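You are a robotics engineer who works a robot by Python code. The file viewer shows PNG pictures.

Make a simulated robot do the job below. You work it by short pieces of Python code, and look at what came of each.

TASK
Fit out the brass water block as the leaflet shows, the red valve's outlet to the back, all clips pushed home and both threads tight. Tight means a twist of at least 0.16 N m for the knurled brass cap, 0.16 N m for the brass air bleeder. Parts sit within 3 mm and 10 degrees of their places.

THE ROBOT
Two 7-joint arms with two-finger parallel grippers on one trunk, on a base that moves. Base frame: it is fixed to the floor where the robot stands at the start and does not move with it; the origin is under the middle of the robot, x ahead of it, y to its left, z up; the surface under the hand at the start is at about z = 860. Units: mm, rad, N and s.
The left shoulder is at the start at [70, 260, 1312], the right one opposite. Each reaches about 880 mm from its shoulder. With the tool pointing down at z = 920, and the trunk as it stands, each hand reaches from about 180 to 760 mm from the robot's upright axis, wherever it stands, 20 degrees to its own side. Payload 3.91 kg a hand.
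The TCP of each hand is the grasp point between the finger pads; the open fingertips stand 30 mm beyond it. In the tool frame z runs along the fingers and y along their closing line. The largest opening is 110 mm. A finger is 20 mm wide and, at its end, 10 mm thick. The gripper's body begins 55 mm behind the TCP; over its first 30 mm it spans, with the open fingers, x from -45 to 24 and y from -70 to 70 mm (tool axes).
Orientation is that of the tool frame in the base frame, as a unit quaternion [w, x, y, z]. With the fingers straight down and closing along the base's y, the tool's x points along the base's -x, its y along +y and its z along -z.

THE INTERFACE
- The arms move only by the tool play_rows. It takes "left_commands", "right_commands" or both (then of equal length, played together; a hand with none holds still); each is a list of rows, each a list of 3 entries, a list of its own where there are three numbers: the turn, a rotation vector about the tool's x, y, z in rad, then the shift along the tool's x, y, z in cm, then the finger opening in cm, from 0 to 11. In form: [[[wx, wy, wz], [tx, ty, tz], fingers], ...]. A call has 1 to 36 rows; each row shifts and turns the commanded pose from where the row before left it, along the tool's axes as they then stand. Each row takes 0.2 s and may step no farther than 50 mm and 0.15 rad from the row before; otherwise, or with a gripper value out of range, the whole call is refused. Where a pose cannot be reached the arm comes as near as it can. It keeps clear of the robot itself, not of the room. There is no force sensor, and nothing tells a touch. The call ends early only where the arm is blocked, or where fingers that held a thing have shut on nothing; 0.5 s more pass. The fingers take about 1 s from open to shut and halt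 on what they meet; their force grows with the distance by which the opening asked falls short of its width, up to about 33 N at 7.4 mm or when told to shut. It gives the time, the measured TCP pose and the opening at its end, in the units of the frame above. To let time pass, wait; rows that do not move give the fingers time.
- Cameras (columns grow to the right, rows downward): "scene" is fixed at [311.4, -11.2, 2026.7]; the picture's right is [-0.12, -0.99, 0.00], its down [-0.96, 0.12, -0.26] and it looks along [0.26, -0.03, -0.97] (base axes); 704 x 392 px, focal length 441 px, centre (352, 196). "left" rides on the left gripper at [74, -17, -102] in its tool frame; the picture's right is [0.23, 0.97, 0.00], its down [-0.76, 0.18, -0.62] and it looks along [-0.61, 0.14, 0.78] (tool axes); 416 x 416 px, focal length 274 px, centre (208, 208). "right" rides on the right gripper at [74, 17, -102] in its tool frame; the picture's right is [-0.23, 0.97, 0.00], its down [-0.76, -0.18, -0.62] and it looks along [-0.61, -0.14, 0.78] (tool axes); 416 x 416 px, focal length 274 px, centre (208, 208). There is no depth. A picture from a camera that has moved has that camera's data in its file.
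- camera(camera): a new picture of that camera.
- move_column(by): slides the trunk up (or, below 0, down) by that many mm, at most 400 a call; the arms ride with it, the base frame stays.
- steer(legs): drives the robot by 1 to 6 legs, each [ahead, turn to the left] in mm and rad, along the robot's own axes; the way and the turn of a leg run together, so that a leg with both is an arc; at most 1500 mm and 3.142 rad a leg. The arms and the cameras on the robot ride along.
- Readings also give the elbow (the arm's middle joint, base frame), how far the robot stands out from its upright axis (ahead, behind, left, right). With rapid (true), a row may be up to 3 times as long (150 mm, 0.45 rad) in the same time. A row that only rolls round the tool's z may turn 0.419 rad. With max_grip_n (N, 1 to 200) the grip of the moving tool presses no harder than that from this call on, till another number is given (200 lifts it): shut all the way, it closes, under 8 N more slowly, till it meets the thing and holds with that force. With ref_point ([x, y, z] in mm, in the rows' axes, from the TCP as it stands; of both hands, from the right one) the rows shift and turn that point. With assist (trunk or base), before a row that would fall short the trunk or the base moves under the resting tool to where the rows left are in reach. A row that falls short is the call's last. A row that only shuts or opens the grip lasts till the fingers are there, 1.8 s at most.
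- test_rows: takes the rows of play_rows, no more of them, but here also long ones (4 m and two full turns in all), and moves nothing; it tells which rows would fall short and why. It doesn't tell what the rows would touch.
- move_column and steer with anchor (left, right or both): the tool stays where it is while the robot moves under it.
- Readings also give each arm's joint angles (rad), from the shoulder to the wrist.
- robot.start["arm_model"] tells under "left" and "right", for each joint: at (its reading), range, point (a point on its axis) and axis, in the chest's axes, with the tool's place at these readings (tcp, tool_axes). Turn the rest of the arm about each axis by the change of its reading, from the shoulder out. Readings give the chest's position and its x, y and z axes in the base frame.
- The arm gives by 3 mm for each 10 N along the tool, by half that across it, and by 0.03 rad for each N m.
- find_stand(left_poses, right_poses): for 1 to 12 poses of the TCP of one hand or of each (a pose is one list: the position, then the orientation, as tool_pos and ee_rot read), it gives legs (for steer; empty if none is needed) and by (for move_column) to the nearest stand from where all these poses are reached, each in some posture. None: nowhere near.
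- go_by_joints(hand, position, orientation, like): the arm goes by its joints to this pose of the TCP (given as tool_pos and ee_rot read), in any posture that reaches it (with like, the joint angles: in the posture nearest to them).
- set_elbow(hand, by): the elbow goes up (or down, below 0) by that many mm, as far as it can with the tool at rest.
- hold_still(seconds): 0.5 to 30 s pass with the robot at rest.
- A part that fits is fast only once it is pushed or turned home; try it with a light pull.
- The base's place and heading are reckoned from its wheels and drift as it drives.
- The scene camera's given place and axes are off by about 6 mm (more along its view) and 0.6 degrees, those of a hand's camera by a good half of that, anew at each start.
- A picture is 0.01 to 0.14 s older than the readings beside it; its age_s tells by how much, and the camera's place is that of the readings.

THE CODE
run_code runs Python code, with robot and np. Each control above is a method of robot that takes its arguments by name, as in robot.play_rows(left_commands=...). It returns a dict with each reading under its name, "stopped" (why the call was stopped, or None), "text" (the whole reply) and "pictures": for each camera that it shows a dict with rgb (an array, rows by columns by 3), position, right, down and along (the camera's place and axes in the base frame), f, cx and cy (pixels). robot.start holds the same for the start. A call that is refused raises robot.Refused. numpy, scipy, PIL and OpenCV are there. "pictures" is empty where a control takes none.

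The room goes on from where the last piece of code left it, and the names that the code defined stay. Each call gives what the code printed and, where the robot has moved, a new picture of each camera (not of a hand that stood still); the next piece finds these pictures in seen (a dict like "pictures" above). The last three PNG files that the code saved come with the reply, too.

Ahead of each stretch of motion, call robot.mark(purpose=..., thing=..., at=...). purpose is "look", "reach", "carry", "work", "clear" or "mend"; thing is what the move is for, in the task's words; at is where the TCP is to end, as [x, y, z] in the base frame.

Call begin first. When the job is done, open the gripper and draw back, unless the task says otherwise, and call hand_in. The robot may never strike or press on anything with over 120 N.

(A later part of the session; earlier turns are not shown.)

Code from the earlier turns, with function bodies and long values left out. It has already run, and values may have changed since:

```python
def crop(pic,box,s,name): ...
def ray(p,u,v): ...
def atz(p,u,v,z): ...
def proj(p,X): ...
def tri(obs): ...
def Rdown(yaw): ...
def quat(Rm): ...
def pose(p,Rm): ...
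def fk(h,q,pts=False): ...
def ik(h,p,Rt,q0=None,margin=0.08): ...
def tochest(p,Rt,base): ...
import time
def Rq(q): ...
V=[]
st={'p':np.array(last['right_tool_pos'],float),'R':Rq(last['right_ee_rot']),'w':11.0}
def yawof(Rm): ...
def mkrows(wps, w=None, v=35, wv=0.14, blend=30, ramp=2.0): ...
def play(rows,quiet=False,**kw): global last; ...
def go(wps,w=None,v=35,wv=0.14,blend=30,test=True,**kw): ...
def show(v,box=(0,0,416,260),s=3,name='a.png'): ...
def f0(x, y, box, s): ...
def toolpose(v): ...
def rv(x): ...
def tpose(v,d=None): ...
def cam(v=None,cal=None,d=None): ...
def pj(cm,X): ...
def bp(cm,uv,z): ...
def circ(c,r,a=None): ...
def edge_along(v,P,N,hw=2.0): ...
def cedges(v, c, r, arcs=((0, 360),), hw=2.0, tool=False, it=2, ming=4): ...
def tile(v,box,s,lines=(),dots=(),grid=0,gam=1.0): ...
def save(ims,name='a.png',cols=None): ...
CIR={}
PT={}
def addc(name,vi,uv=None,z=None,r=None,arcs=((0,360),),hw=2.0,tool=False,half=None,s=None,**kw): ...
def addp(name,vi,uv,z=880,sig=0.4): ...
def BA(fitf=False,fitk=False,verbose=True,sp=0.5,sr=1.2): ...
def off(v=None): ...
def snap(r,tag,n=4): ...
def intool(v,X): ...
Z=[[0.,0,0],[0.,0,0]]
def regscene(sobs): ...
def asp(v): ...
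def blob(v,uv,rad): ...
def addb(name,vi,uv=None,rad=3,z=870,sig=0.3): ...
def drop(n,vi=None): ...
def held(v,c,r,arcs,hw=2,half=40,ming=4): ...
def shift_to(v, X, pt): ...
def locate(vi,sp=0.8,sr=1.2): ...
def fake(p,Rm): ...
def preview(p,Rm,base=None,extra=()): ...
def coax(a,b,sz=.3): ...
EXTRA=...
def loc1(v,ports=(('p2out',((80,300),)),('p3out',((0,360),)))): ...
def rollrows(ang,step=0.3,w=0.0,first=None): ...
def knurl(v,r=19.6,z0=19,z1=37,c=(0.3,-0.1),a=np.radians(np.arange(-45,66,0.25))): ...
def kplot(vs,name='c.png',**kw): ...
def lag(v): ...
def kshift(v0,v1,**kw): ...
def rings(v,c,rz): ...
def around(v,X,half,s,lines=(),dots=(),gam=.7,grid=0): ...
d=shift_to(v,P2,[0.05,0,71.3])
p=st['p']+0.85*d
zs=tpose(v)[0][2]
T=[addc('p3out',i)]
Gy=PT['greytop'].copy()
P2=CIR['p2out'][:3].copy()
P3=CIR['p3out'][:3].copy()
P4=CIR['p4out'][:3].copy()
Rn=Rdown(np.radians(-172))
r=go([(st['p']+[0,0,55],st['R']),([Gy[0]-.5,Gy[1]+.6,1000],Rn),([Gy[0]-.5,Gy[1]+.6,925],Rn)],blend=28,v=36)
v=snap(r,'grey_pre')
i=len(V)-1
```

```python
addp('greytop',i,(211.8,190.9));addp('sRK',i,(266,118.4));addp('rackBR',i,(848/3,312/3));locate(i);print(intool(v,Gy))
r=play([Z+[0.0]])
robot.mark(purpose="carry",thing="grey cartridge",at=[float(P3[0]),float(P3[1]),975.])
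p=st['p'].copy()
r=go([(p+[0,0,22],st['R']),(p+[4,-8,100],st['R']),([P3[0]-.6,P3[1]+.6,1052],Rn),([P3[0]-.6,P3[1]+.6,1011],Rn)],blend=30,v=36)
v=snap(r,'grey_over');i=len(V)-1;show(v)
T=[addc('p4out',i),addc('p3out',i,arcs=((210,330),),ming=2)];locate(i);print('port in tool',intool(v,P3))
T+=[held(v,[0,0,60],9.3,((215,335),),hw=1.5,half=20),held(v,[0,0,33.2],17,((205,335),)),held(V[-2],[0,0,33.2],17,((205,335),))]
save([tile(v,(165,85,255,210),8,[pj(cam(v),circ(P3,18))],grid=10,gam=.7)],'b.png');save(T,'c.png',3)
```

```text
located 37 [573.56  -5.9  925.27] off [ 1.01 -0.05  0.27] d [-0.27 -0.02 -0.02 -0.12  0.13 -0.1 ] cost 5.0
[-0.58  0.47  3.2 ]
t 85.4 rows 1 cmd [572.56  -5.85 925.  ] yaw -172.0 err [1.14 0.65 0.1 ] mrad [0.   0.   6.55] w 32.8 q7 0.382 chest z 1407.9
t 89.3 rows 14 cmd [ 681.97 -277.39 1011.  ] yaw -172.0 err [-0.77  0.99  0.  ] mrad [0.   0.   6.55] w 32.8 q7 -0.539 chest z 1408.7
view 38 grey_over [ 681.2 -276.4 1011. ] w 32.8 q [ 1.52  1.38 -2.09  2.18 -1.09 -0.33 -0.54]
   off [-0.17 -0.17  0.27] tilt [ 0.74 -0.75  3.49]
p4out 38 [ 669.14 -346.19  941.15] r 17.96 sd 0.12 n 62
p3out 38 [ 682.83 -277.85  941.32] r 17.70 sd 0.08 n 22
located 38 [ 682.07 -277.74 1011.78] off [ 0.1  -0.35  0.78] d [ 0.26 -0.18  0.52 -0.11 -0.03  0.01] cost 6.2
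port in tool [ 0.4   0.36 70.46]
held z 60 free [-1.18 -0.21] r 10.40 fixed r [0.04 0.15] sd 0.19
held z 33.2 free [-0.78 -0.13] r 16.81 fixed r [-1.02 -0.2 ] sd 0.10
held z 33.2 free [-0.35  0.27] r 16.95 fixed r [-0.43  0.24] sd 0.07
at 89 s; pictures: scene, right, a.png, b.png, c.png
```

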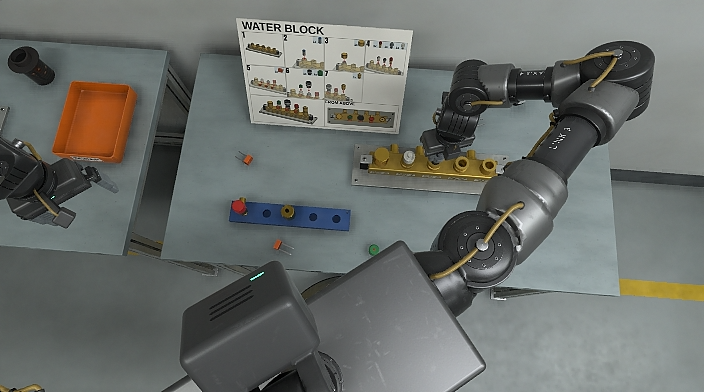

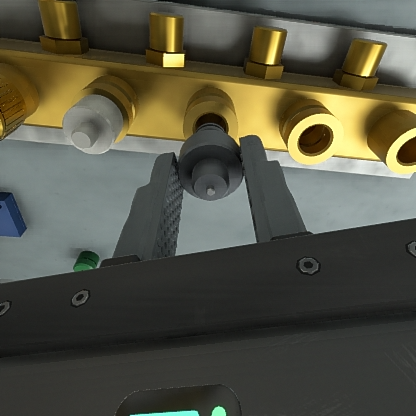

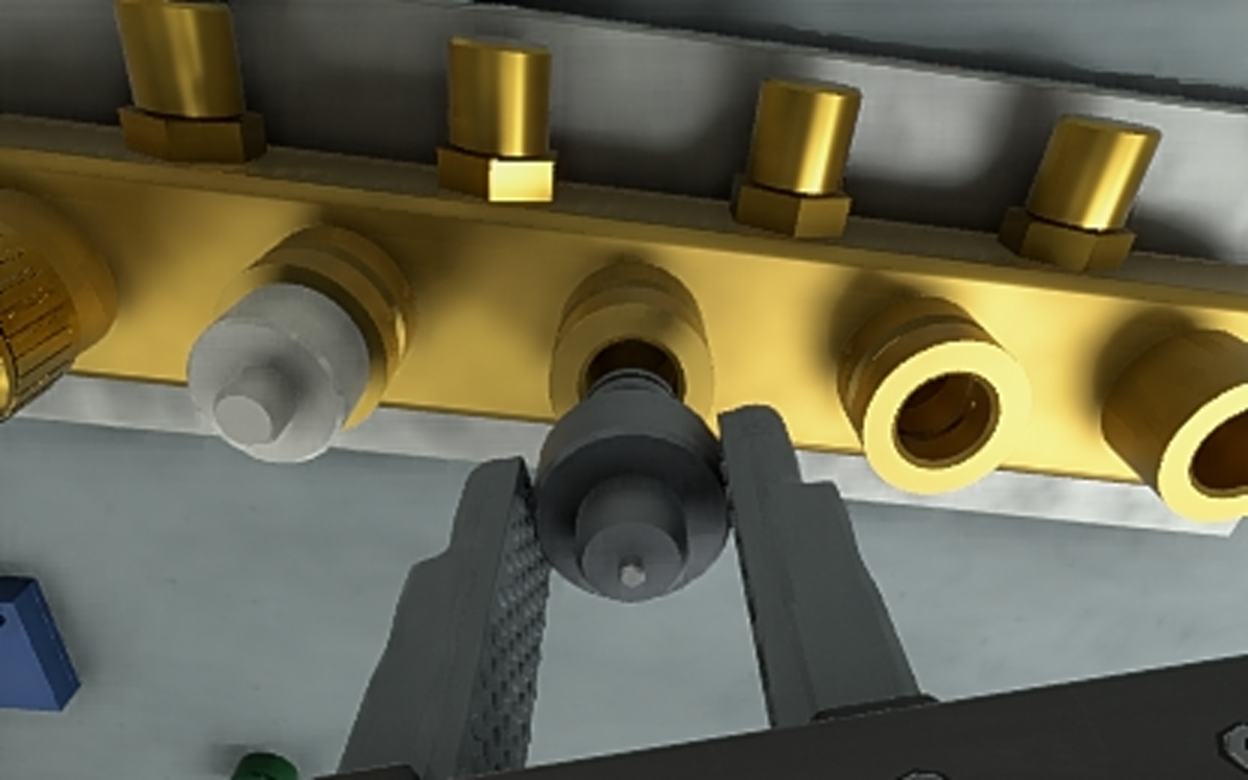

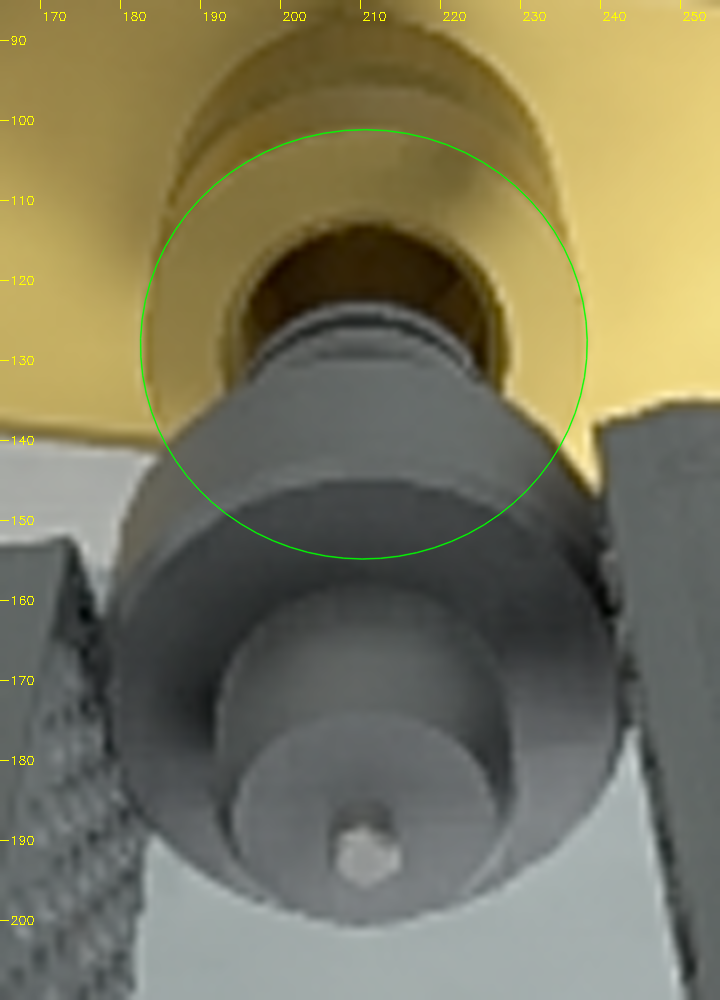

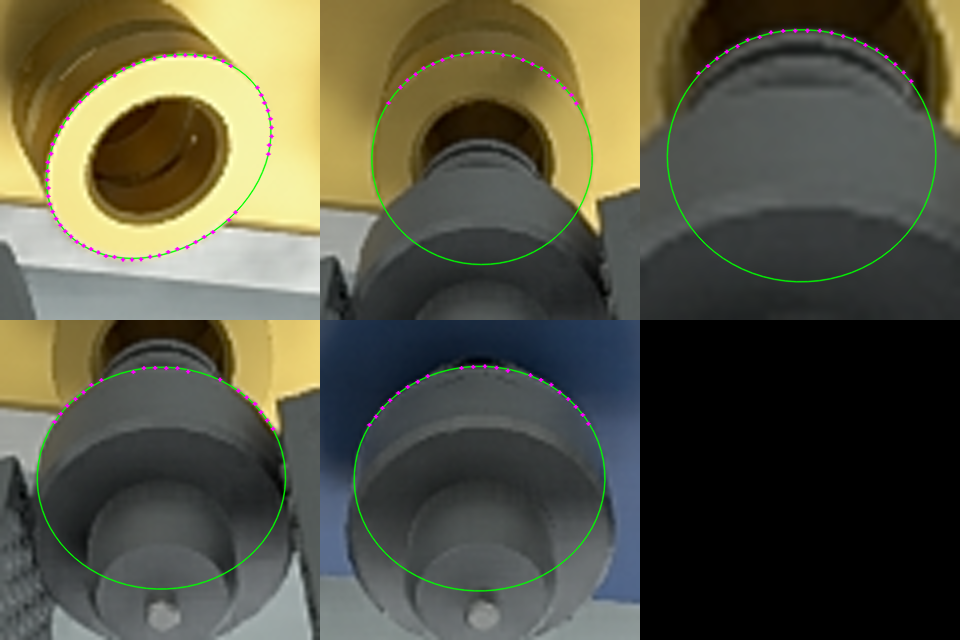

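```python
CIR['p5out']=2*CIR['p4out']-CIR['p3out'];addc('p5out',i,arcs=((70,280),))
d=shift_to(v,P3,[-0.8,-0.15,70.5]);d[2]=0;print(d)
p=st['p']+0.9*d
r=go([([p[0],p[1],1006],st['R']),([p[0],p[1],972],st['R'])],v=6,test=False)
ok=r['right_tool_pos'][2]<977.5
if ok:
    robot.mark(purpose="work",thing="grey cartridge",at=[float(P3[0]),float(P3[1]),975.])
    r=go([([p[0],p[1],968],st['R'])],v=7,test=False)
v=snap(r,'grey_press');i=len(V)-1
T=[addc('p4out',i),addc('p3out',i,arcs=((210,330),),ming=2)];locate(i);print('port in tool',intool(v,P3));held(v,[0,0,33.2],17,((205,335),))
if ok:
    zs=tpose(v)[0][2]
    r=go([([p[0],p[1],zs+1.3],st['R'])],v=8,test=False)
    v=snap(r,'grey_pull');i=len(V)-1
    T=[addc('p4out',i),addc('p3out',i,arcs=((210,330),),ming=2)];locate(i);print('port in tool',intool(v,P3));held(v,[0,0,33.2],17,((205,335),))
save([tile(V[k],(170,95,250,210),6,gam=.7) for k in(-2,-1)],'b.png')
```

```text
p5out 38 [ 655.67 -415.15  940.98] r 18.04 sd 0.10 n 33
[ 1.26 -0.33  0.  ]
t 91.4 rows 9 cmd [ 683.1  -277.68  972.  ] yaw -172.0 err [-0.6  -0.62  3.7 ] mrad [-1.86 -2.14  6.55] w 32.8 q7 -0.604 chest z 1409.1
t 92.0 rows 2 cmd [ 683.1  -277.68  968.  ] yaw -172.0 err [-0.6  -0.62  7.3 ] mrad [-1.86 -2.14  6.55] w 32.8 q7 -0.609 chest z 1409.0
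view 39 grey_press [ 682.5 -278.3  975.3] w 32.8 q [ 1.41  1.33 -2.11  2.09 -0.95 -0.36 -0.61]
   off [-0.01 -1.07  7.25] tilt [-2.18 -3.37  5.17]
p4out 39 [ 668.97 -347.6   941.15] r 18.05 sd 0.10 n 66
p3out 39 [ 682.69 -278.9   941.32] r 17.67 sd 0.06 n 23
located 39 [ 683.31 -277.84  975.15] off [ 0.2  -0.16  7.15] d [ 0.22  0.91 -0.11 -0.12  0.03 -0.82] cost 8.8
port in tool [-0.85 -0.05 33.82]
held z 33.2 free [-0.12  0.05] r 17.57 fixed r [0.53 0.22] sd 0.13
t 92.8 rows 3 cmd [ 683.1  -277.68  976.45] yaw -172.0 err [-0.5  -0.72 -1.15] mrad [-2.14  1.86  4.56] w 32.8 q7 -0.604 chest z 1408.0
view 40 grey_pull [ 682.6 -278.4  975.3] w 32.8 q [ 1.41  1.33 -2.11  2.1  -0.96 -0.36 -0.6 ]
   off [-0.01 -1.43 -0.59] tilt [-1.52  2.74  3.88]
p4out 40 [ 668.13 -348.2   941.15] r 18.19 sd 0.10 n 63
p3out 40 [ 681.96 -279.14  941.32] r 17.89 sd 0.08 n 23
located 40 [ 683.49 -277.97  974.95] off [ 0.39 -0.29 -1.5 ] d [ 0.4   1.15 -0.91  0.26 -0.22 -0.03] cost 9.9
port in tool [-0.83 -0.15 33.63]
held z 33.2 free [-0.27 -0.03] r 17.65 fixed r [0.48 0.17] sd 0.15
at 93 s; pictures: scene, right, b.png
```

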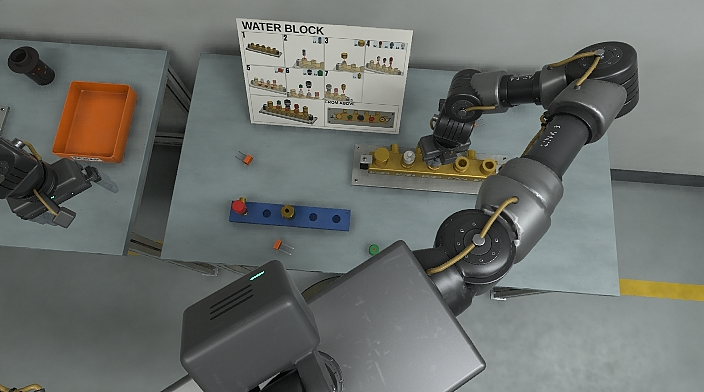

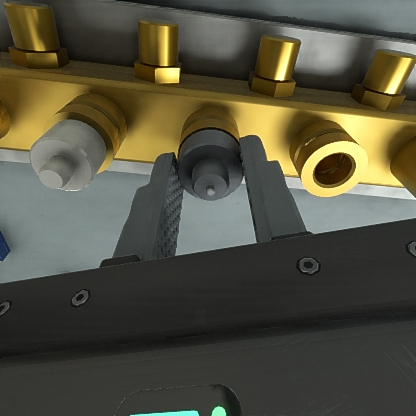

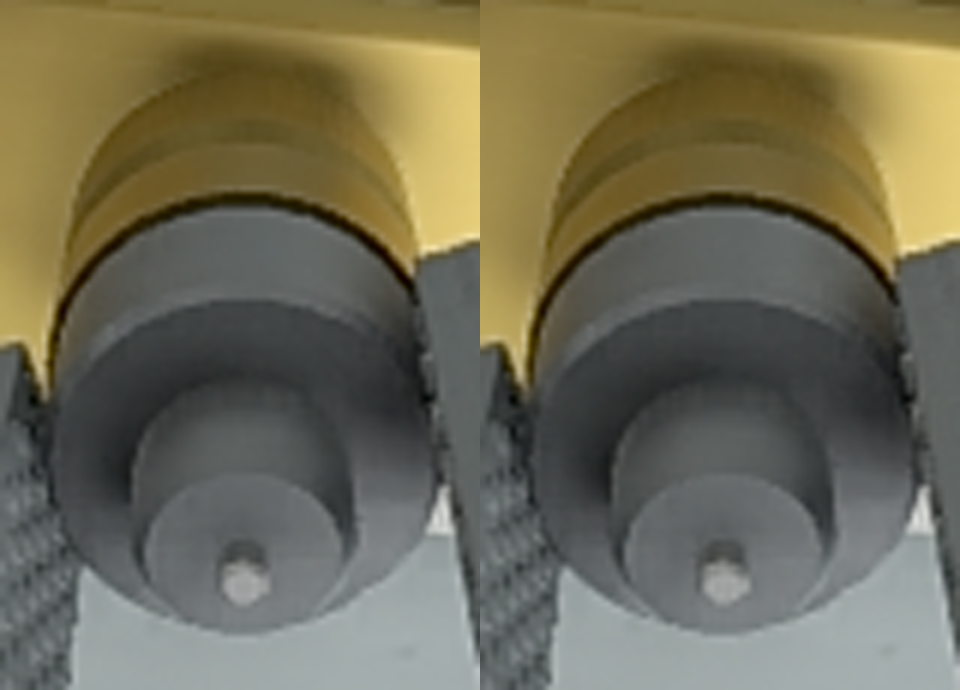

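```python
Rd=CIR['red'].copy();print(Rd)
robot.mark(purpose="clear",thing="grey cartridge",at=[float(P3[0]),float(P3[1]),1025.])
r=play([Z+[5.0]],quiet=True)
robot.mark(purpose="reach",thing="red valve",at=[float(Rd[0]),float(Rd[1]),951.])
Rn=Rdown(np.radians(-180))
r=go([(st['p']+[0,0,58],st['R']),([Rd[0]-.5,Rd[1]+.4,1020],Rn),([Rd[0]-.5,Rd[1]+.4,951],Rn)],blend=28,v=42)
v=snap(r,'red_pre');i=len(V)-1;show(v)
save(tile(v,(160,75,270,215),7,rings(v,Rd,[(Rd[3],Rd[2])]),grid=10,gam=.7),'b.png')
save([around(V[k],[Rd[0]+12,Rd[1]-2,915],45,5,grid=10) for k in (1,2,3)],'c.png')
```

```text
[620.84 236.83 939.33  14.99]
t 98.2 rows 18 cmd [620.34 237.23 951.  ] yaw 180.0 err [-1.44 -0.63  2.5 ] mrad [4. 0. 2.] w 50.3 q7 0.332 chest z 1408.0
view 41 red_pre [618.9 236.6 953.5] w 50.3 q [ 1.36 -0.12 -1.99  1.32 -1.14 -0.1   0.33]
   off [-0.95 -0.74  2.88] tilt [4.42 1.95 2.53]
at 98 s; pictures: scene, right, a.png, b.png, c.png
```

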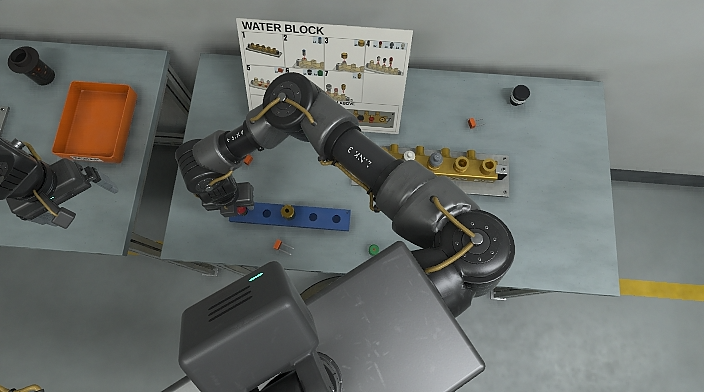

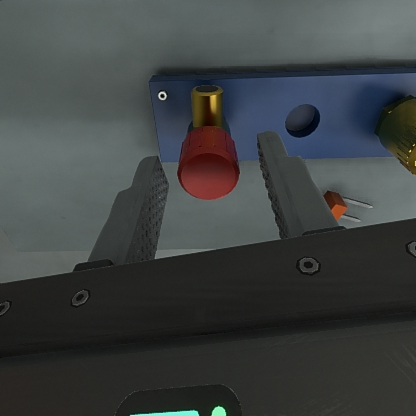

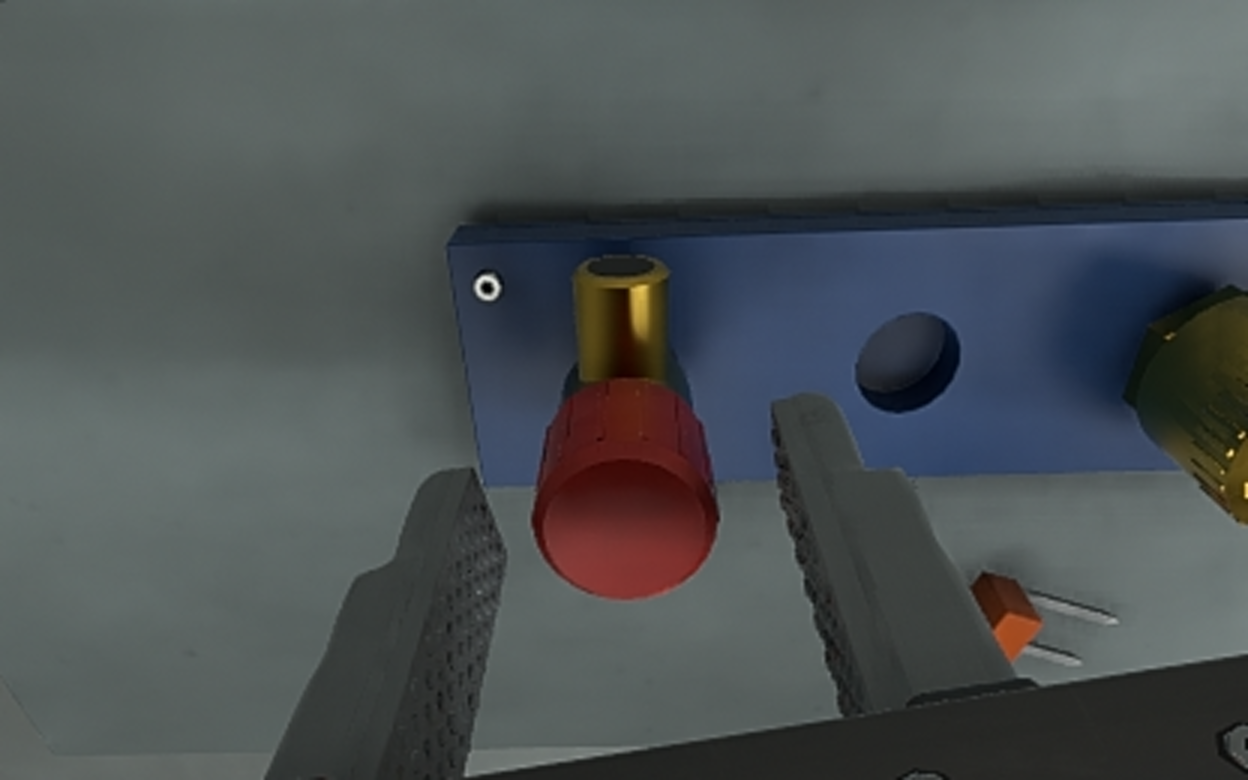

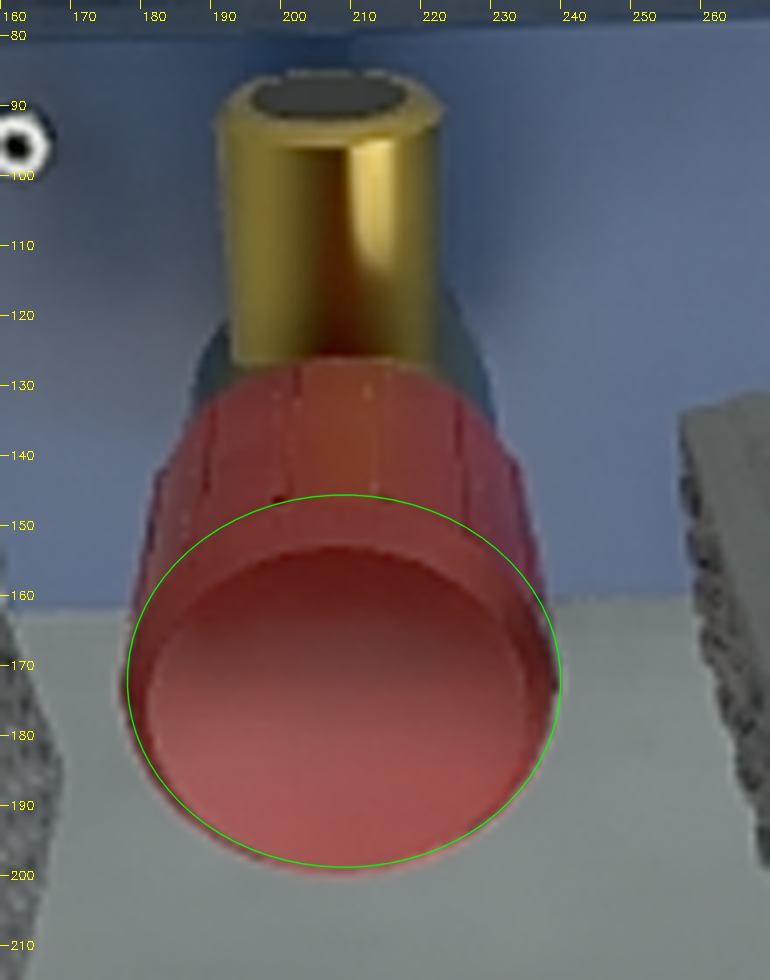

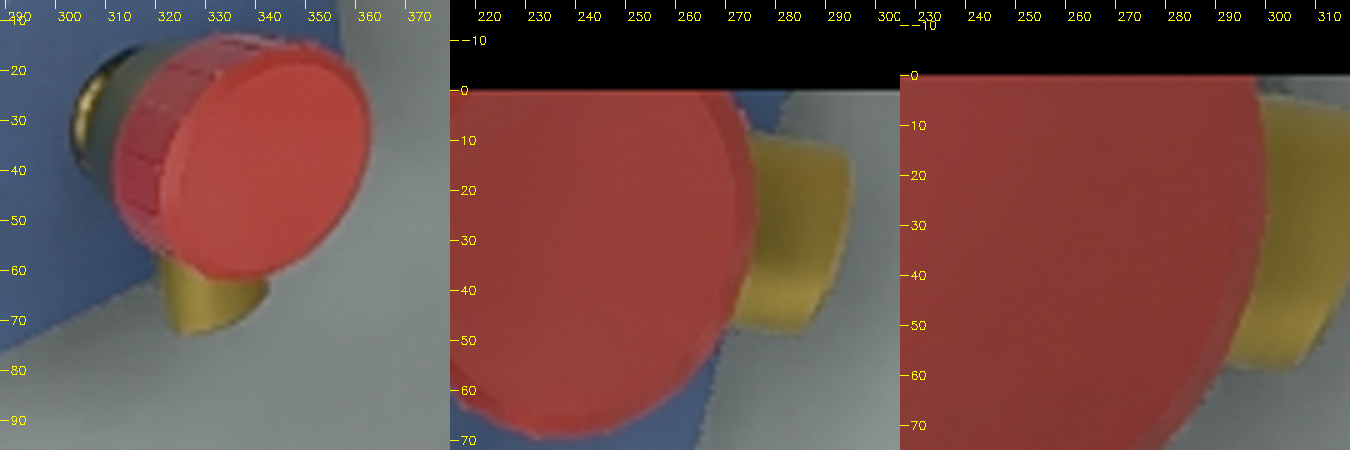

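```python
T=[addc('red',i,arcs=((0,180),))];locate(i);print(intool(v,Rd[:3]))
r=play([Z+[0.0]])
v=snap(r,'red_grip');i=len(V)-1
T+=[held(V[-2],[0,0,14.3],15,((30,150),)),held(v,[0,0,14.3],15,((30,150),))]
def outlet(v,z=47):
    rows_=np.arange(98,116,2.)
    El,_=edge_along(v,np.c_[np.full(len(rows_),192),rows_],np.tile([1.,0],(len(rows_),1)),3.5)
    Er,_=edge_along(v,np.c_[np.full(len(rows_),222.5),rows_],np.tile([1.,0],(len(rows_),1)),3.5)
    c=(El.mean(0)+Er.mean(0))/2;return bp(cam(),c,z),El.mean(0),Er.mean(0)
for k in(-2,-1):print(outlet(V[k]))
for z in (44,47,50):print(bp(cam(),[206.8,88.8],z))
save([tile(V[k],(165,75,255,210),6,grid=10,gam=.7) for k in(-2,-1)],'b.png')
```

```text
red 41 [620.29 237.36 939.33] r 14.91 sd 0.08 n 35
located 41 [619.9  235.97 953.96] off [-0.44 -1.26  2.96] d [ 0.51 -0.51  0.07 -0.07 -0.04 -0.  ] cost 4.6
[ 0.97 -0.79 14.63]
t 99.0 rows 1 cmd [620.34 237.23 951.  ] yaw 180.0 err [-1.04 -1.13  2.5 ] mrad [6. 0. 2.] w 28.7 q7 0.332 chest z 1408.0
view 42 red_grip [619.3 236.1 953.5] w 28.7 q [ 1.37 -0.12 -1.99  1.32 -1.14 -0.1   0.33]
   off [-0.36 -1.31  2.35] tilt [6.55 0.84 2.03]
held z 14.3 free [ 1.28 -0.76] r 15.03 fixed r [ 1.26 -0.77] sd 0.09
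held z 14.3 free [ 0.79 -0.16] r 15.06 fixed r [ 0.72 -0.17] sd 0.11
(array([23.13,  3.63, 47.  ]), array([191.87, 106.  ]), array([222.43, 106.  ]))
(array([22.97,  4.3 , 47.  ]), array([192.91, 106.  ]), array([224.01, 106.  ]))
[32.36  5.63 44.  ]
[31.57  5.43 47.  ]
[30.78  5.22 50.  ]
at 99 s; pictures: scene, right, b.png
```

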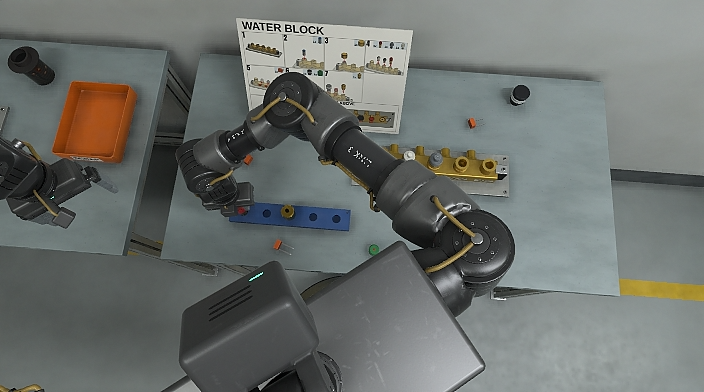

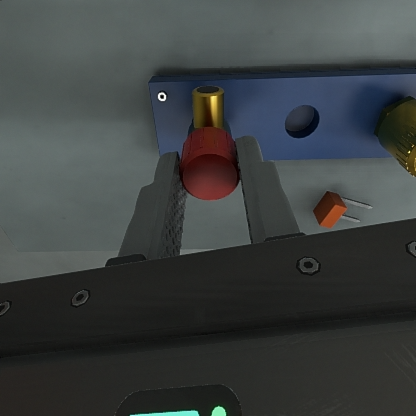

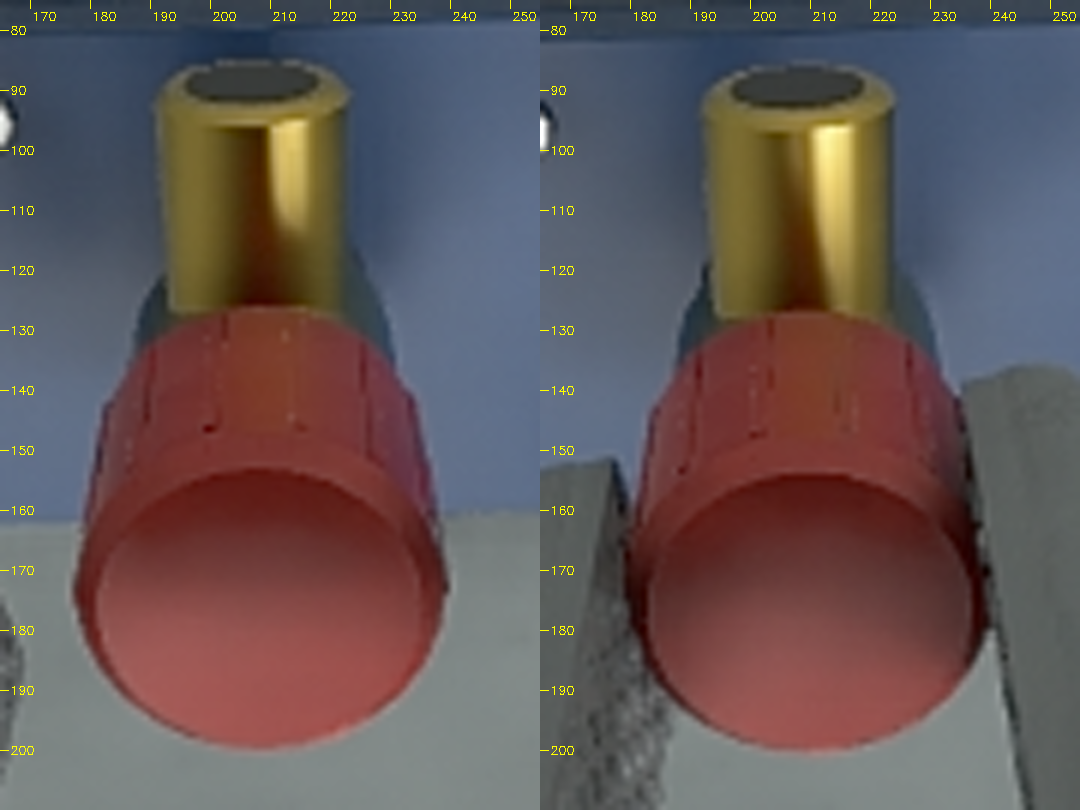

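```python
robot.mark(purpose="carry",thing="red valve",at=[float(P4[0]),float(P4[1]),1003.5])
p=st['p'].copy();Rn=Rdown(np.radians(-179.8))
r=go([(p+[0,0,22],st['R']),(p+[0,-8,100],st['R']),([P4[0]-.2,P4[1]+.4,1085],Rn),([P4[0]-.2,P4[1]+.4,1040],Rn)],blend=30,v=42)
v=snap(r,'red_over');i=len(V)-1;show(v)
T=[addc('p5out',i)];locate(i);print('port in tool',intool(v,P4))
T+=[held(v,[0,0,14.3],15,((30,150),))];print(outlet(v))
save([tile(v,(165,70,255,210),7,[pj(cam(v),circ(P4,18))],grid=10,gam=.7),tile(v,(165,70,255,210),7,gam=.7)],'b.png');save(T,'c.png',3)
```

```text
t 103.5 rows 20 cmd [ 668.95 -346.19 1040.  ] yaw -179.8 err [-0.35  0.29 -1.3 ] mrad [ 4.    0.01 -1.49] w 28.6 q7 -0.616 chest z 1408.3
view 43 red_over [ 668.6 -345.9 1038.7] w 28.6 q [ 1.64  1.63 -2.08  2.18 -1.2  -0.25 -0.62]
   off [ 0.86 -0.6  -1.44] tilt [ 4.24 -0.52 -0.61]
p5out 43 [ 655.1  -415.61  940.98] r 17.89 sd 0.10 n 64
located 43 [ 670.74 -346.19 1039.29] off [ 1.8   0.01 -0.71] d [ 0.93  0.61  0.73 -0.03 -0.06  0.11] cost 6.9
port in tool [-1.65  0.82 98.14]
held z 14.3 free [ 0.86 -0.14] r 14.98 fixed r [ 0.88 -0.14] sd 0.08
(array([23.1,  4.3, 47. ]), array([192.66, 106.  ]), array([224.16, 105.5 ]))
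at 103 s; pictures: scene, right, a.png, b.png, c.png
```

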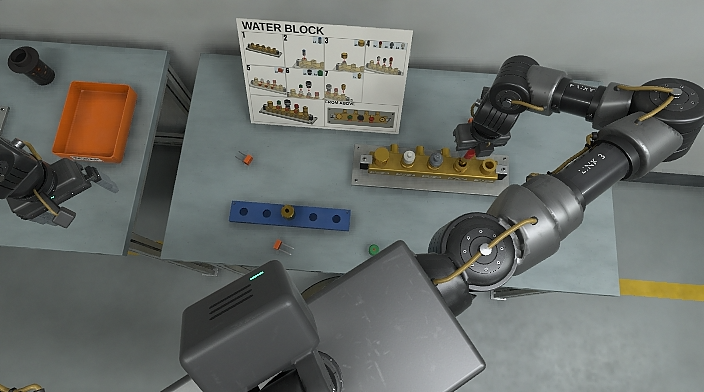

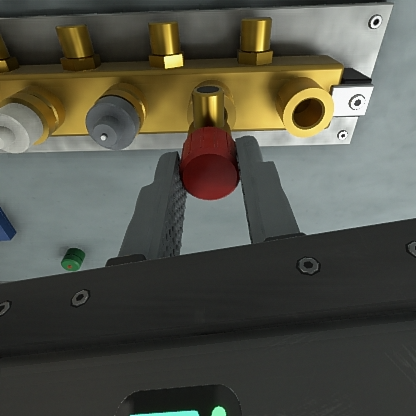

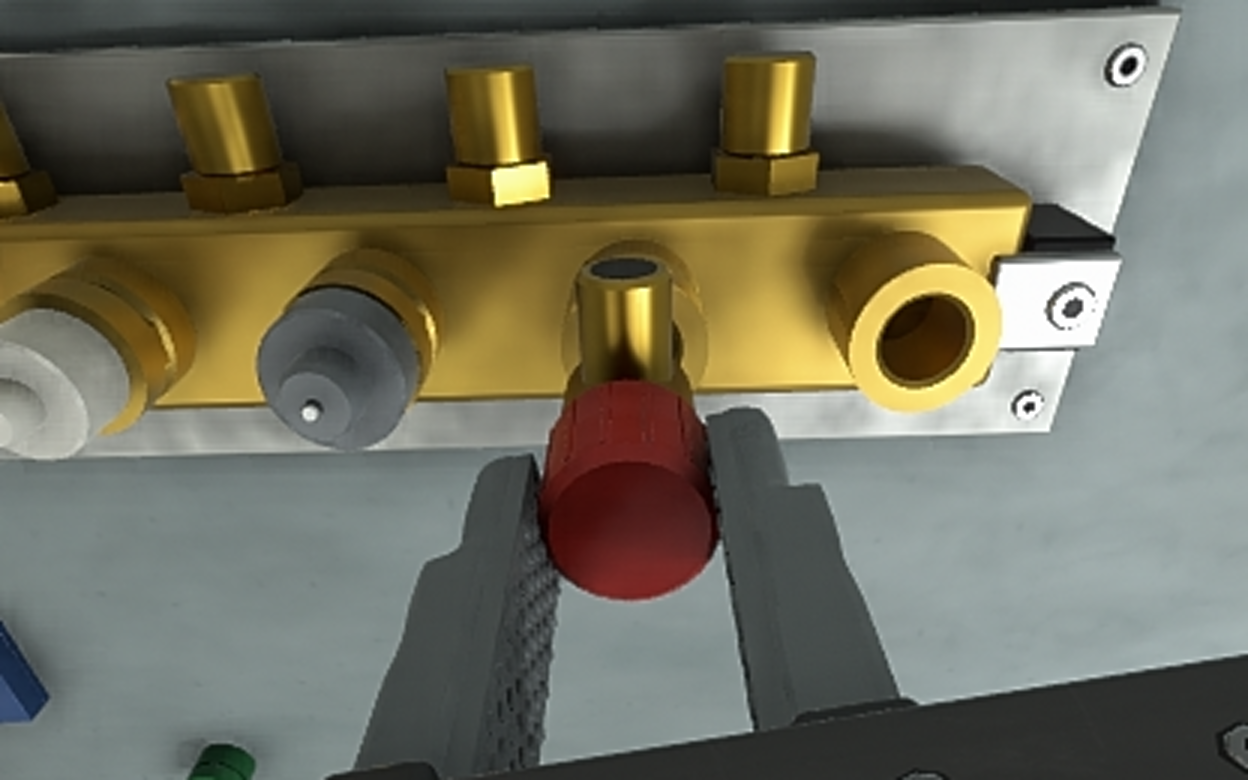

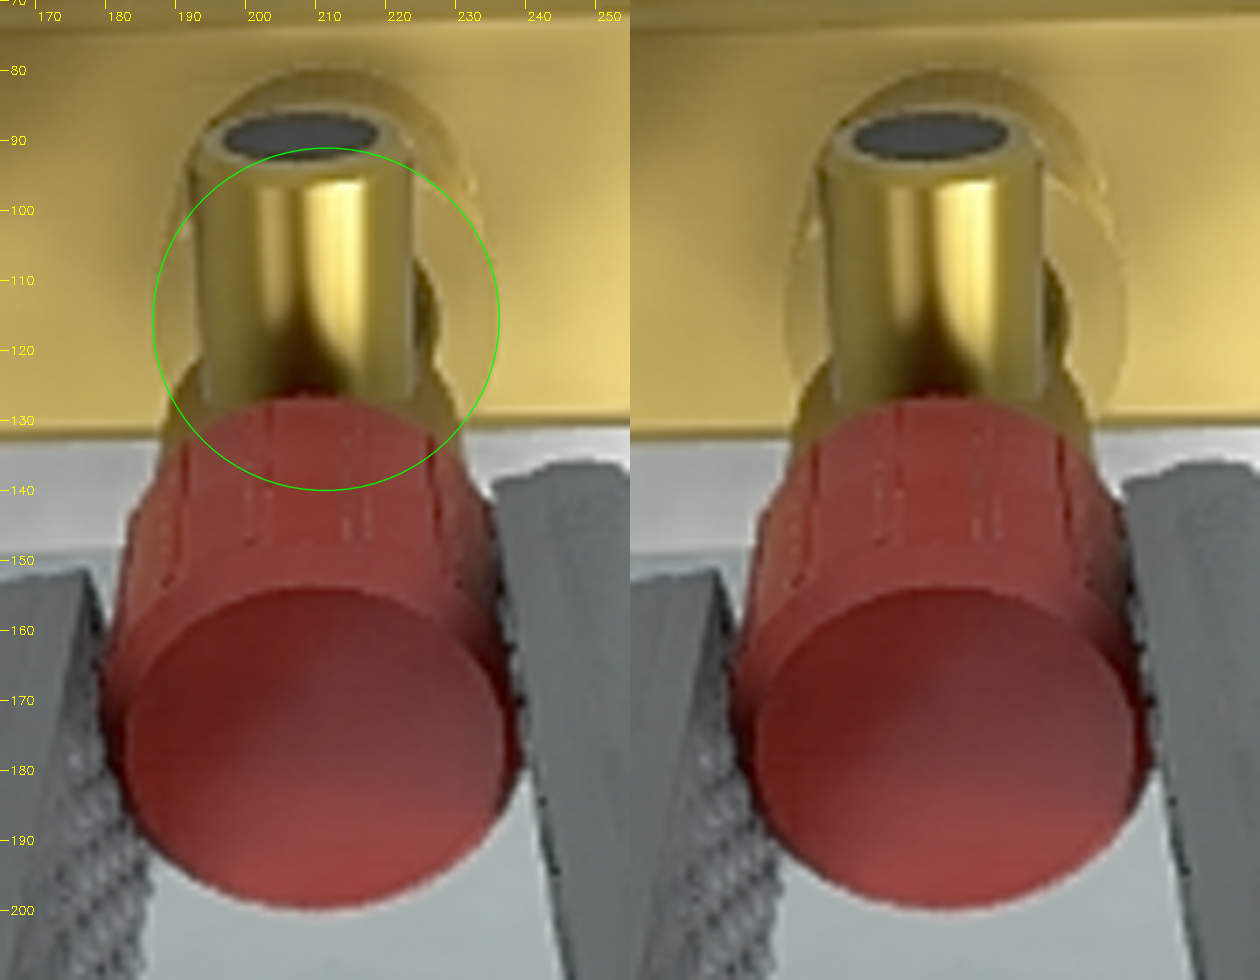

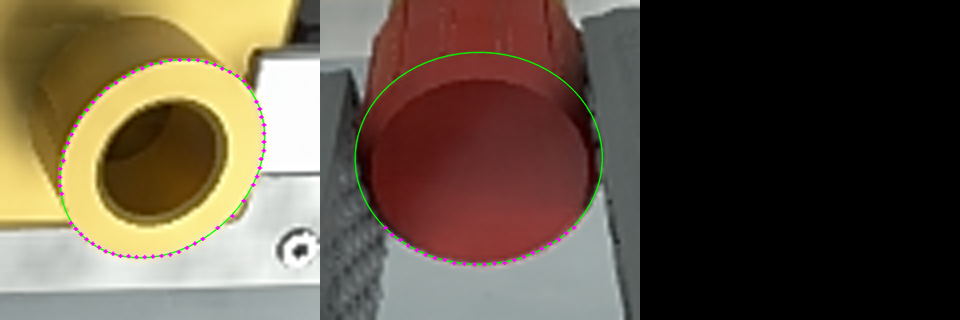

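```python
addb('sBR',i,(1127/3,66/3),3.8,874.5);addb('sCR',i,(1072/3,307/3),5,920.6);addb('sFR',i,(1028/3,407/3),3,874.5)
T=[addc('p4out',i,arcs=((160,205),(310,385)),hw=1.3,ming=1.5,it=1),addc('p3out',i,arcs=((230,330),),hw=1.3,ming=2,it=1)]
addp('gpin',i,(311.5/3,411/3),971)
EXTRA+=[lambda C,P_:(C['p3out']-2*C['p4out']+C['p5out'])/.1,lambda C,P_:np.r_[(P_['sCR'][:2]+P_['sCL'][:2])/2-C['p3out'][:2],P_['sCR'][2]-P_['sCL'][2]]/.2,lambda C,P_:np.r_[P_['sBR']-P_['sFR']-P_['sBL']+P_['sFL'],P_['sBR'][2]-P_['sBL'][2]]/.2]
drop('p3out',39);drop('p3out',40);drop('p3out',43)
t0=time.time();BA(True,False,False,sp=0.6);print(time.time()-t0)
P1,P2,P3,P4,P5=[CIR['p%dout'%k][:3].copy() for k in range(1,6)];print(P1,P2,P3,P4,P5)
print('port in tool',intool(v,P4),v['d'],off(v))
Rd=CIR['red'];print(intool(V[41],Rd[:3]),intool(V[41],[Rd[0],Rd[1],864]))
held(V[41],[0,0,14.3],15,((30,150),));held(v,[0,0,14.3],15,((30,150),))
save(T,'c.png')
```

```text
sBR 43 [376.29  22.1 ] [0.62 0.1 ]
sCR 43 [357.74 102.87] [0.41 0.54]
sFR 43 [343.12 135.7 ] [0.46 0.04]
p4out 43 [ 669.17 -346.61  941.15] r 17.99 sd 0.14 n 23
p3out 43 [ 682.27 -277.72  941.32] r 18.32 sd 0.08 n 16
cost 306.5 n 3075 dt [-3.74 -1.44  1.61] [0.3  0.15 1.04] dr [3.15 0.58 0.77] [0.59 1.06 0.94] k -0.0000 f 275.50 [0.01 0.56] fp [ 9.47  0.83 29.85]
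   big: {('p', 'cC', 0): 1.2}
10.90520191192627
[ 709.38 -140.75  941.6 ] [ 695.91 -209.49  941.4 ] [ 682.44 -278.22  941.27] [ 668.94 -346.92  941.08] [ 655.42 -415.6   940.88]
port in tool [-1.55  0.82 98.12] [ 0.62  0.29  0.64 -0.06 -0.1   0.2 ] [ 1.49 -0.32 -0.8 ]
[ 1.27 -0.73 14.06] [ 1.42 -0.4  89.92]
held z 14.3 free [ 1.26 -0.78] r 15.03 fixed r [ 1.24 -0.8 ] sd 0.10
held z 14.3 free [ 0.91 -0.15] r 15.05 fixed r [ 0.84 -0.16] sd 0.09
at 103 s; pictures: c.png
```

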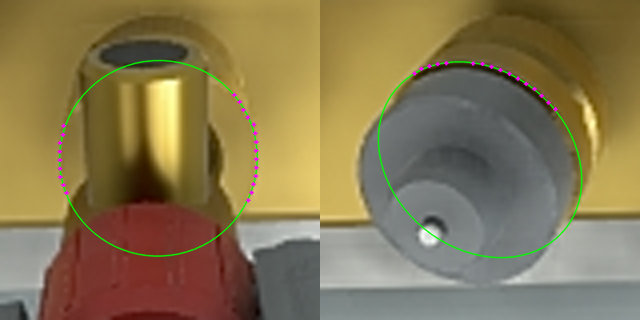

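```python
def loc5(v):
    i=len(V)-1;cm=cam(v)
    for n,mm in (('sBR',3.3),('sCR',4.0),('sFR',3.3)):
        u=pj(cm,PT[n]);dep=((PT[n]-cm[0])@cm[1])[2]
        if 8<u[0]<408 and 8<u[1]<205 and not (u[1]>115 and 115<u[0]<310): addb(n,i,rad=mm*274/dep)
    locate(i)
tip=[1.4,0.25,90]
d=shift_to(v,P4,tip);d[2]=-4;print(d)
r=go([(st['p']+d*[.85,.85,1],st['R'])],v=6,test=False)
v=snap(r,'red_close');i=len(V)-1;addc('p5out',i);loc5(v)
d=shift_to(v,P4,tip);print(d);d[2]=0
if np.linalg.norm(d)<1.2:
    p=st['p']+0.8*d
    r=go([([p[0],p[1],p[2]-2],st['R']),([p[0],p[1],1001],st['R'])],v=5.5,test=False)
    v=snap(r,'red_in');i=len(V)-1;addc('p5out',i);loc5(v);print('port in tool',intool(v,P4));held(v,[0,0,14.3],15,((30,150),));print(outlet(v))
    save([tile(v,(165,70,255,210),7,gam=.7)],'b.png')
```

```text
[-2.95 -0.55 -4.  ]
t 104.3 rows 3 cmd [ 666.44 -346.66 1036.  ] yaw -179.8 err [-1.74  0.36 -0.9 ] mrad [ 6.    0.01 -1.49] w 28.6 q7 -0.618 chest z 1408.3
view 44 red_close [ 664.7 -346.3 1035.1] w 28.6 q [ 1.62  1.63 -2.09  2.18 -1.18 -0.26 -0.62]
   off [-1.25 -0.58 -0.26] tilt [ 3.62  1.35 -1.39]
p5out 44 [ 653.53 -416.37  940.88] r 18.00 sd 0.10 n 66
sBR 44 [379.17  16.79] [0.92 2.63]
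sCR 44 [360.35  99.55] [0.97 2.32]
sFR 44 [344.93 133.79] [0.88 1.78]
located 44 [ 666.9  -346.57 1035.49] off [ 0.46  0.09 -0.51] d [ 1.71  0.67 -0.25  0.49 -0.48  0.27] cost 7.9
[ 0.72 -0.48 -4.4 ]
t 106.6 rows 9 cmd [ 667.01 -347.04 1001.  ] yaw -179.8 err [-0.31 -0.06  5.1 ] mrad [ 6.01 -3.99  0.51] w 28.6 q7 -0.672 chest z 1406.9
view 45 red_in [ 666.7 -347.1 1006.1] w 28.6 q [ 1.55  1.58 -2.15  2.12 -1.03 -0.3  -0.67]
   off [0.14 0.   4.7 ] tilt [ 4.17 -3.68 -0.03]
p5out 45 [ 654.66 -415.3   940.88] r 18.04 sd 0.12 n 71
sBR 45 [397.94  23.37] [-0.65  1.26]
sCR 45 [377.58 115.81] [-0.6   0.97]
sFR 45 [356.2  149.31] [-0.47  0.82]
located 45 [ 667.79 -347.39 1005.47] off [ 0.78 -0.35  4.47] d [ 0.64 -0.35 -0.23 -0.21 -0.08 -0.02] cost 5.0
port in tool [ 0.91 -0.21 64.4 ]
held z 14.3 free [ 0.96 -0.12] r 15.10 fixed r [ 0.84 -0.14] sd 0.08
(array([22.9 ,  4.16, 47.  ]), array([192.45, 106.5 ]), array([224.03, 106.  ]))
at 107 s; pictures: scene, right, b.png
```

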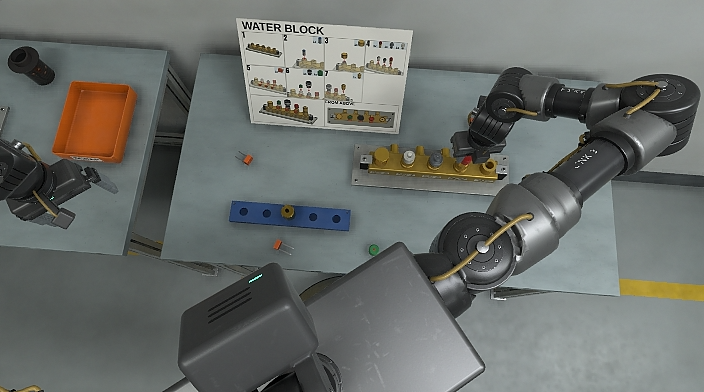

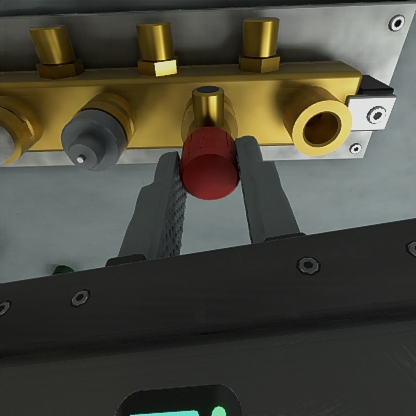

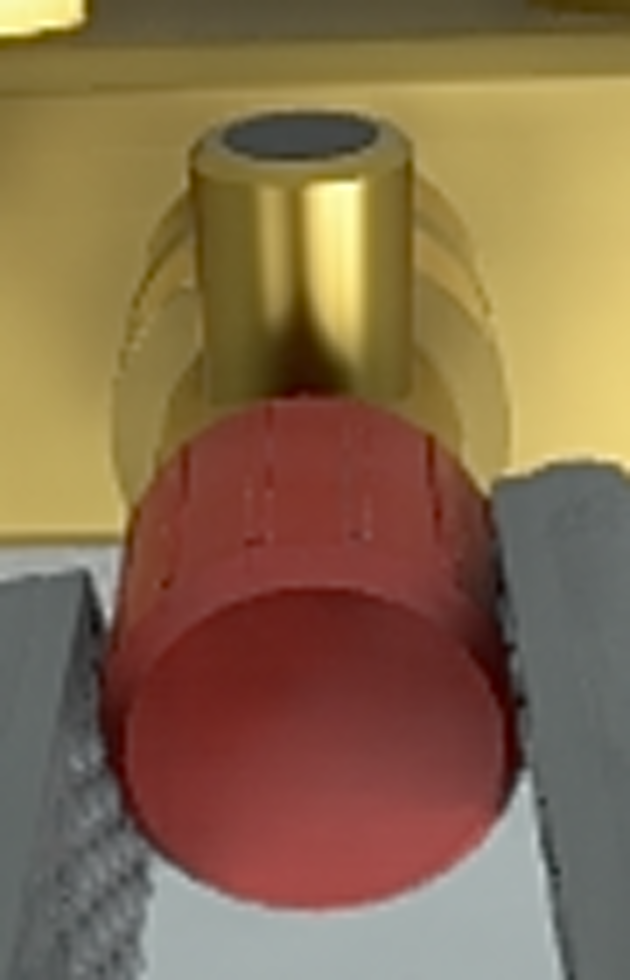

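```python
robot.mark(purpose="work",thing="red valve",at=[float(P4[0]),float(P4[1]),1003.5])
r=go([([p[0]+.4,p[1]-.2,995.5],st['R'])],v=5,test=False)
v=snap(r,'red_press');i=len(V)-1;addc('p5out',i);loc5(v);print('port in tool',intool(v,P4));held(v,[0,0,14.3],15,((30,150),));print(outlet(v))
save([tile(V[k],(165,70,255,210),6,gam=.7) for k in (-2,-1)],'b.png')
```

```text
t 107.3 rows 3 cmd [ 667.41 -347.24  995.5 ] yaw -179.8 err [-0.01  0.54  7.6 ] mrad [ 4.01 -5.99  0.51] w 28.6 q7 -0.677 chest z 1407.5
view 46 red_press [ 667.4 -346.7 1003.1] w 28.6 q [ 1.54  1.58 -2.15  2.11 -1.02 -0.3  -0.68]
   off [-0.03 -0.62  8.13] tilt [ 2.4  -5.36 -0.22]
p5out 46 [ 655.09 -416.25  940.88] r 18.05 sd 0.10 n 67
sBR 46 [399.13  23.62] [0.92 0.14]
sCR 46 [378.94 116.91] [1.02 0.24]
sFR 46 [356.97 150.08] [ 0.65 -0.05]
located 46 [ 667.63 -347.29 1003.42] off [ 0.21 -0.05  7.92] d [ 0.24  0.58 -0.2  -0.09  0.19 -0.11] cost 4.1
port in tool [ 0.99 -0.22 62.35]
held z 14.3 free [ 0.92 -0.11] r 15.09 fixed r [ 0.81 -0.13] sd 0.07
(array([23.78,  4.4 , 47.  ]), array([192.54, 106.  ]), array([224.07, 103.  ]))
at 107 s; pictures: scene, b.png
```

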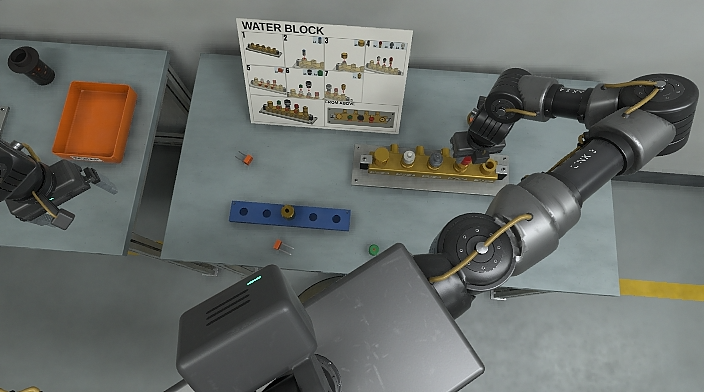

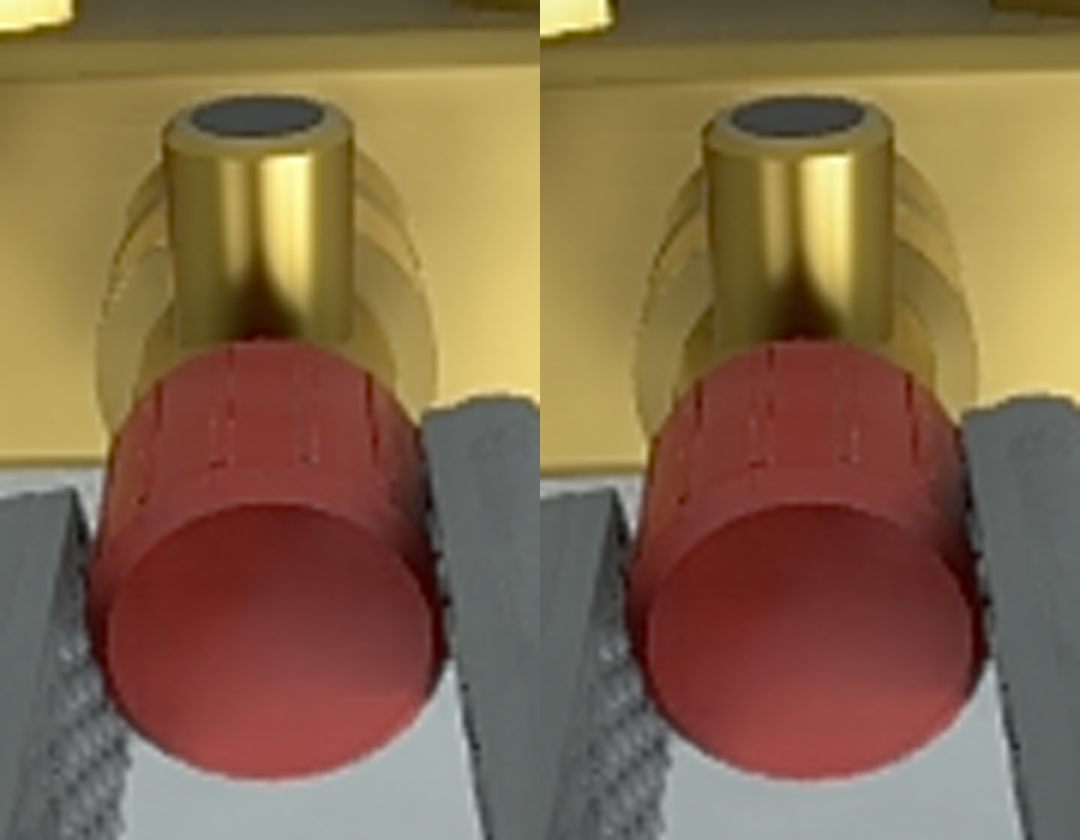

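```python
zs=tpose(v)[0][2]
r=go([([st['p'][0],st['p'][1],zs+1.3],st['R'])],v=8,test=False)
v=snap(r,'red_pull');i=len(V)-1;addc('p5out',i);loc5(v);print('port in tool',intool(v,P4))
cc=[512,140,870]
save([around(V[k],cc,50,6,grid=10) for k in (32,37,42,3)],'a.png',2)
save([around(V[k],P2+[0,0,-10],50,6,grid=10,gam=.9) for k in (17,25,15,16)],'b.png',2)
```

```text
t 108.1 rows 3 cmd [ 667.41 -347.24 1004.72] yaw -179.8 err [ 0.79  0.54 -1.62] mrad [7.99 6.01 0.51] w 28.6 q7 -0.674 chest z 1407.0
view 47 red_pull [ 668.2 -346.7 1003.1] w 28.6 q [ 1.54  1.58 -2.15  2.12 -1.03 -0.29 -0.67]
   off [ 1.51  0.03 -1.16] tilt [ 7.94  4.48 -0.07]
p5out 47 [ 655.81 -415.16  940.88] r 18.09 sd 0.11 n 70
sBR 47 [400.62  23.06] [-0.45 -0.53]
sCR 47 [379.32 117.24] [-0.52 -0.38]
sFR 47 [357.33 149.9 ] [-0.53 -0.22]
located 47 [ 668.42 -347.72 1003.34] off [ 1.01 -0.48 -1.38] d [-0.5  -0.51 -0.23 -0.02 -0.09  0.15] cost 4.5
port in tool [ 0.8  -0.3  62.26]
at 108 s; pictures: scene, a.png, b.png
```

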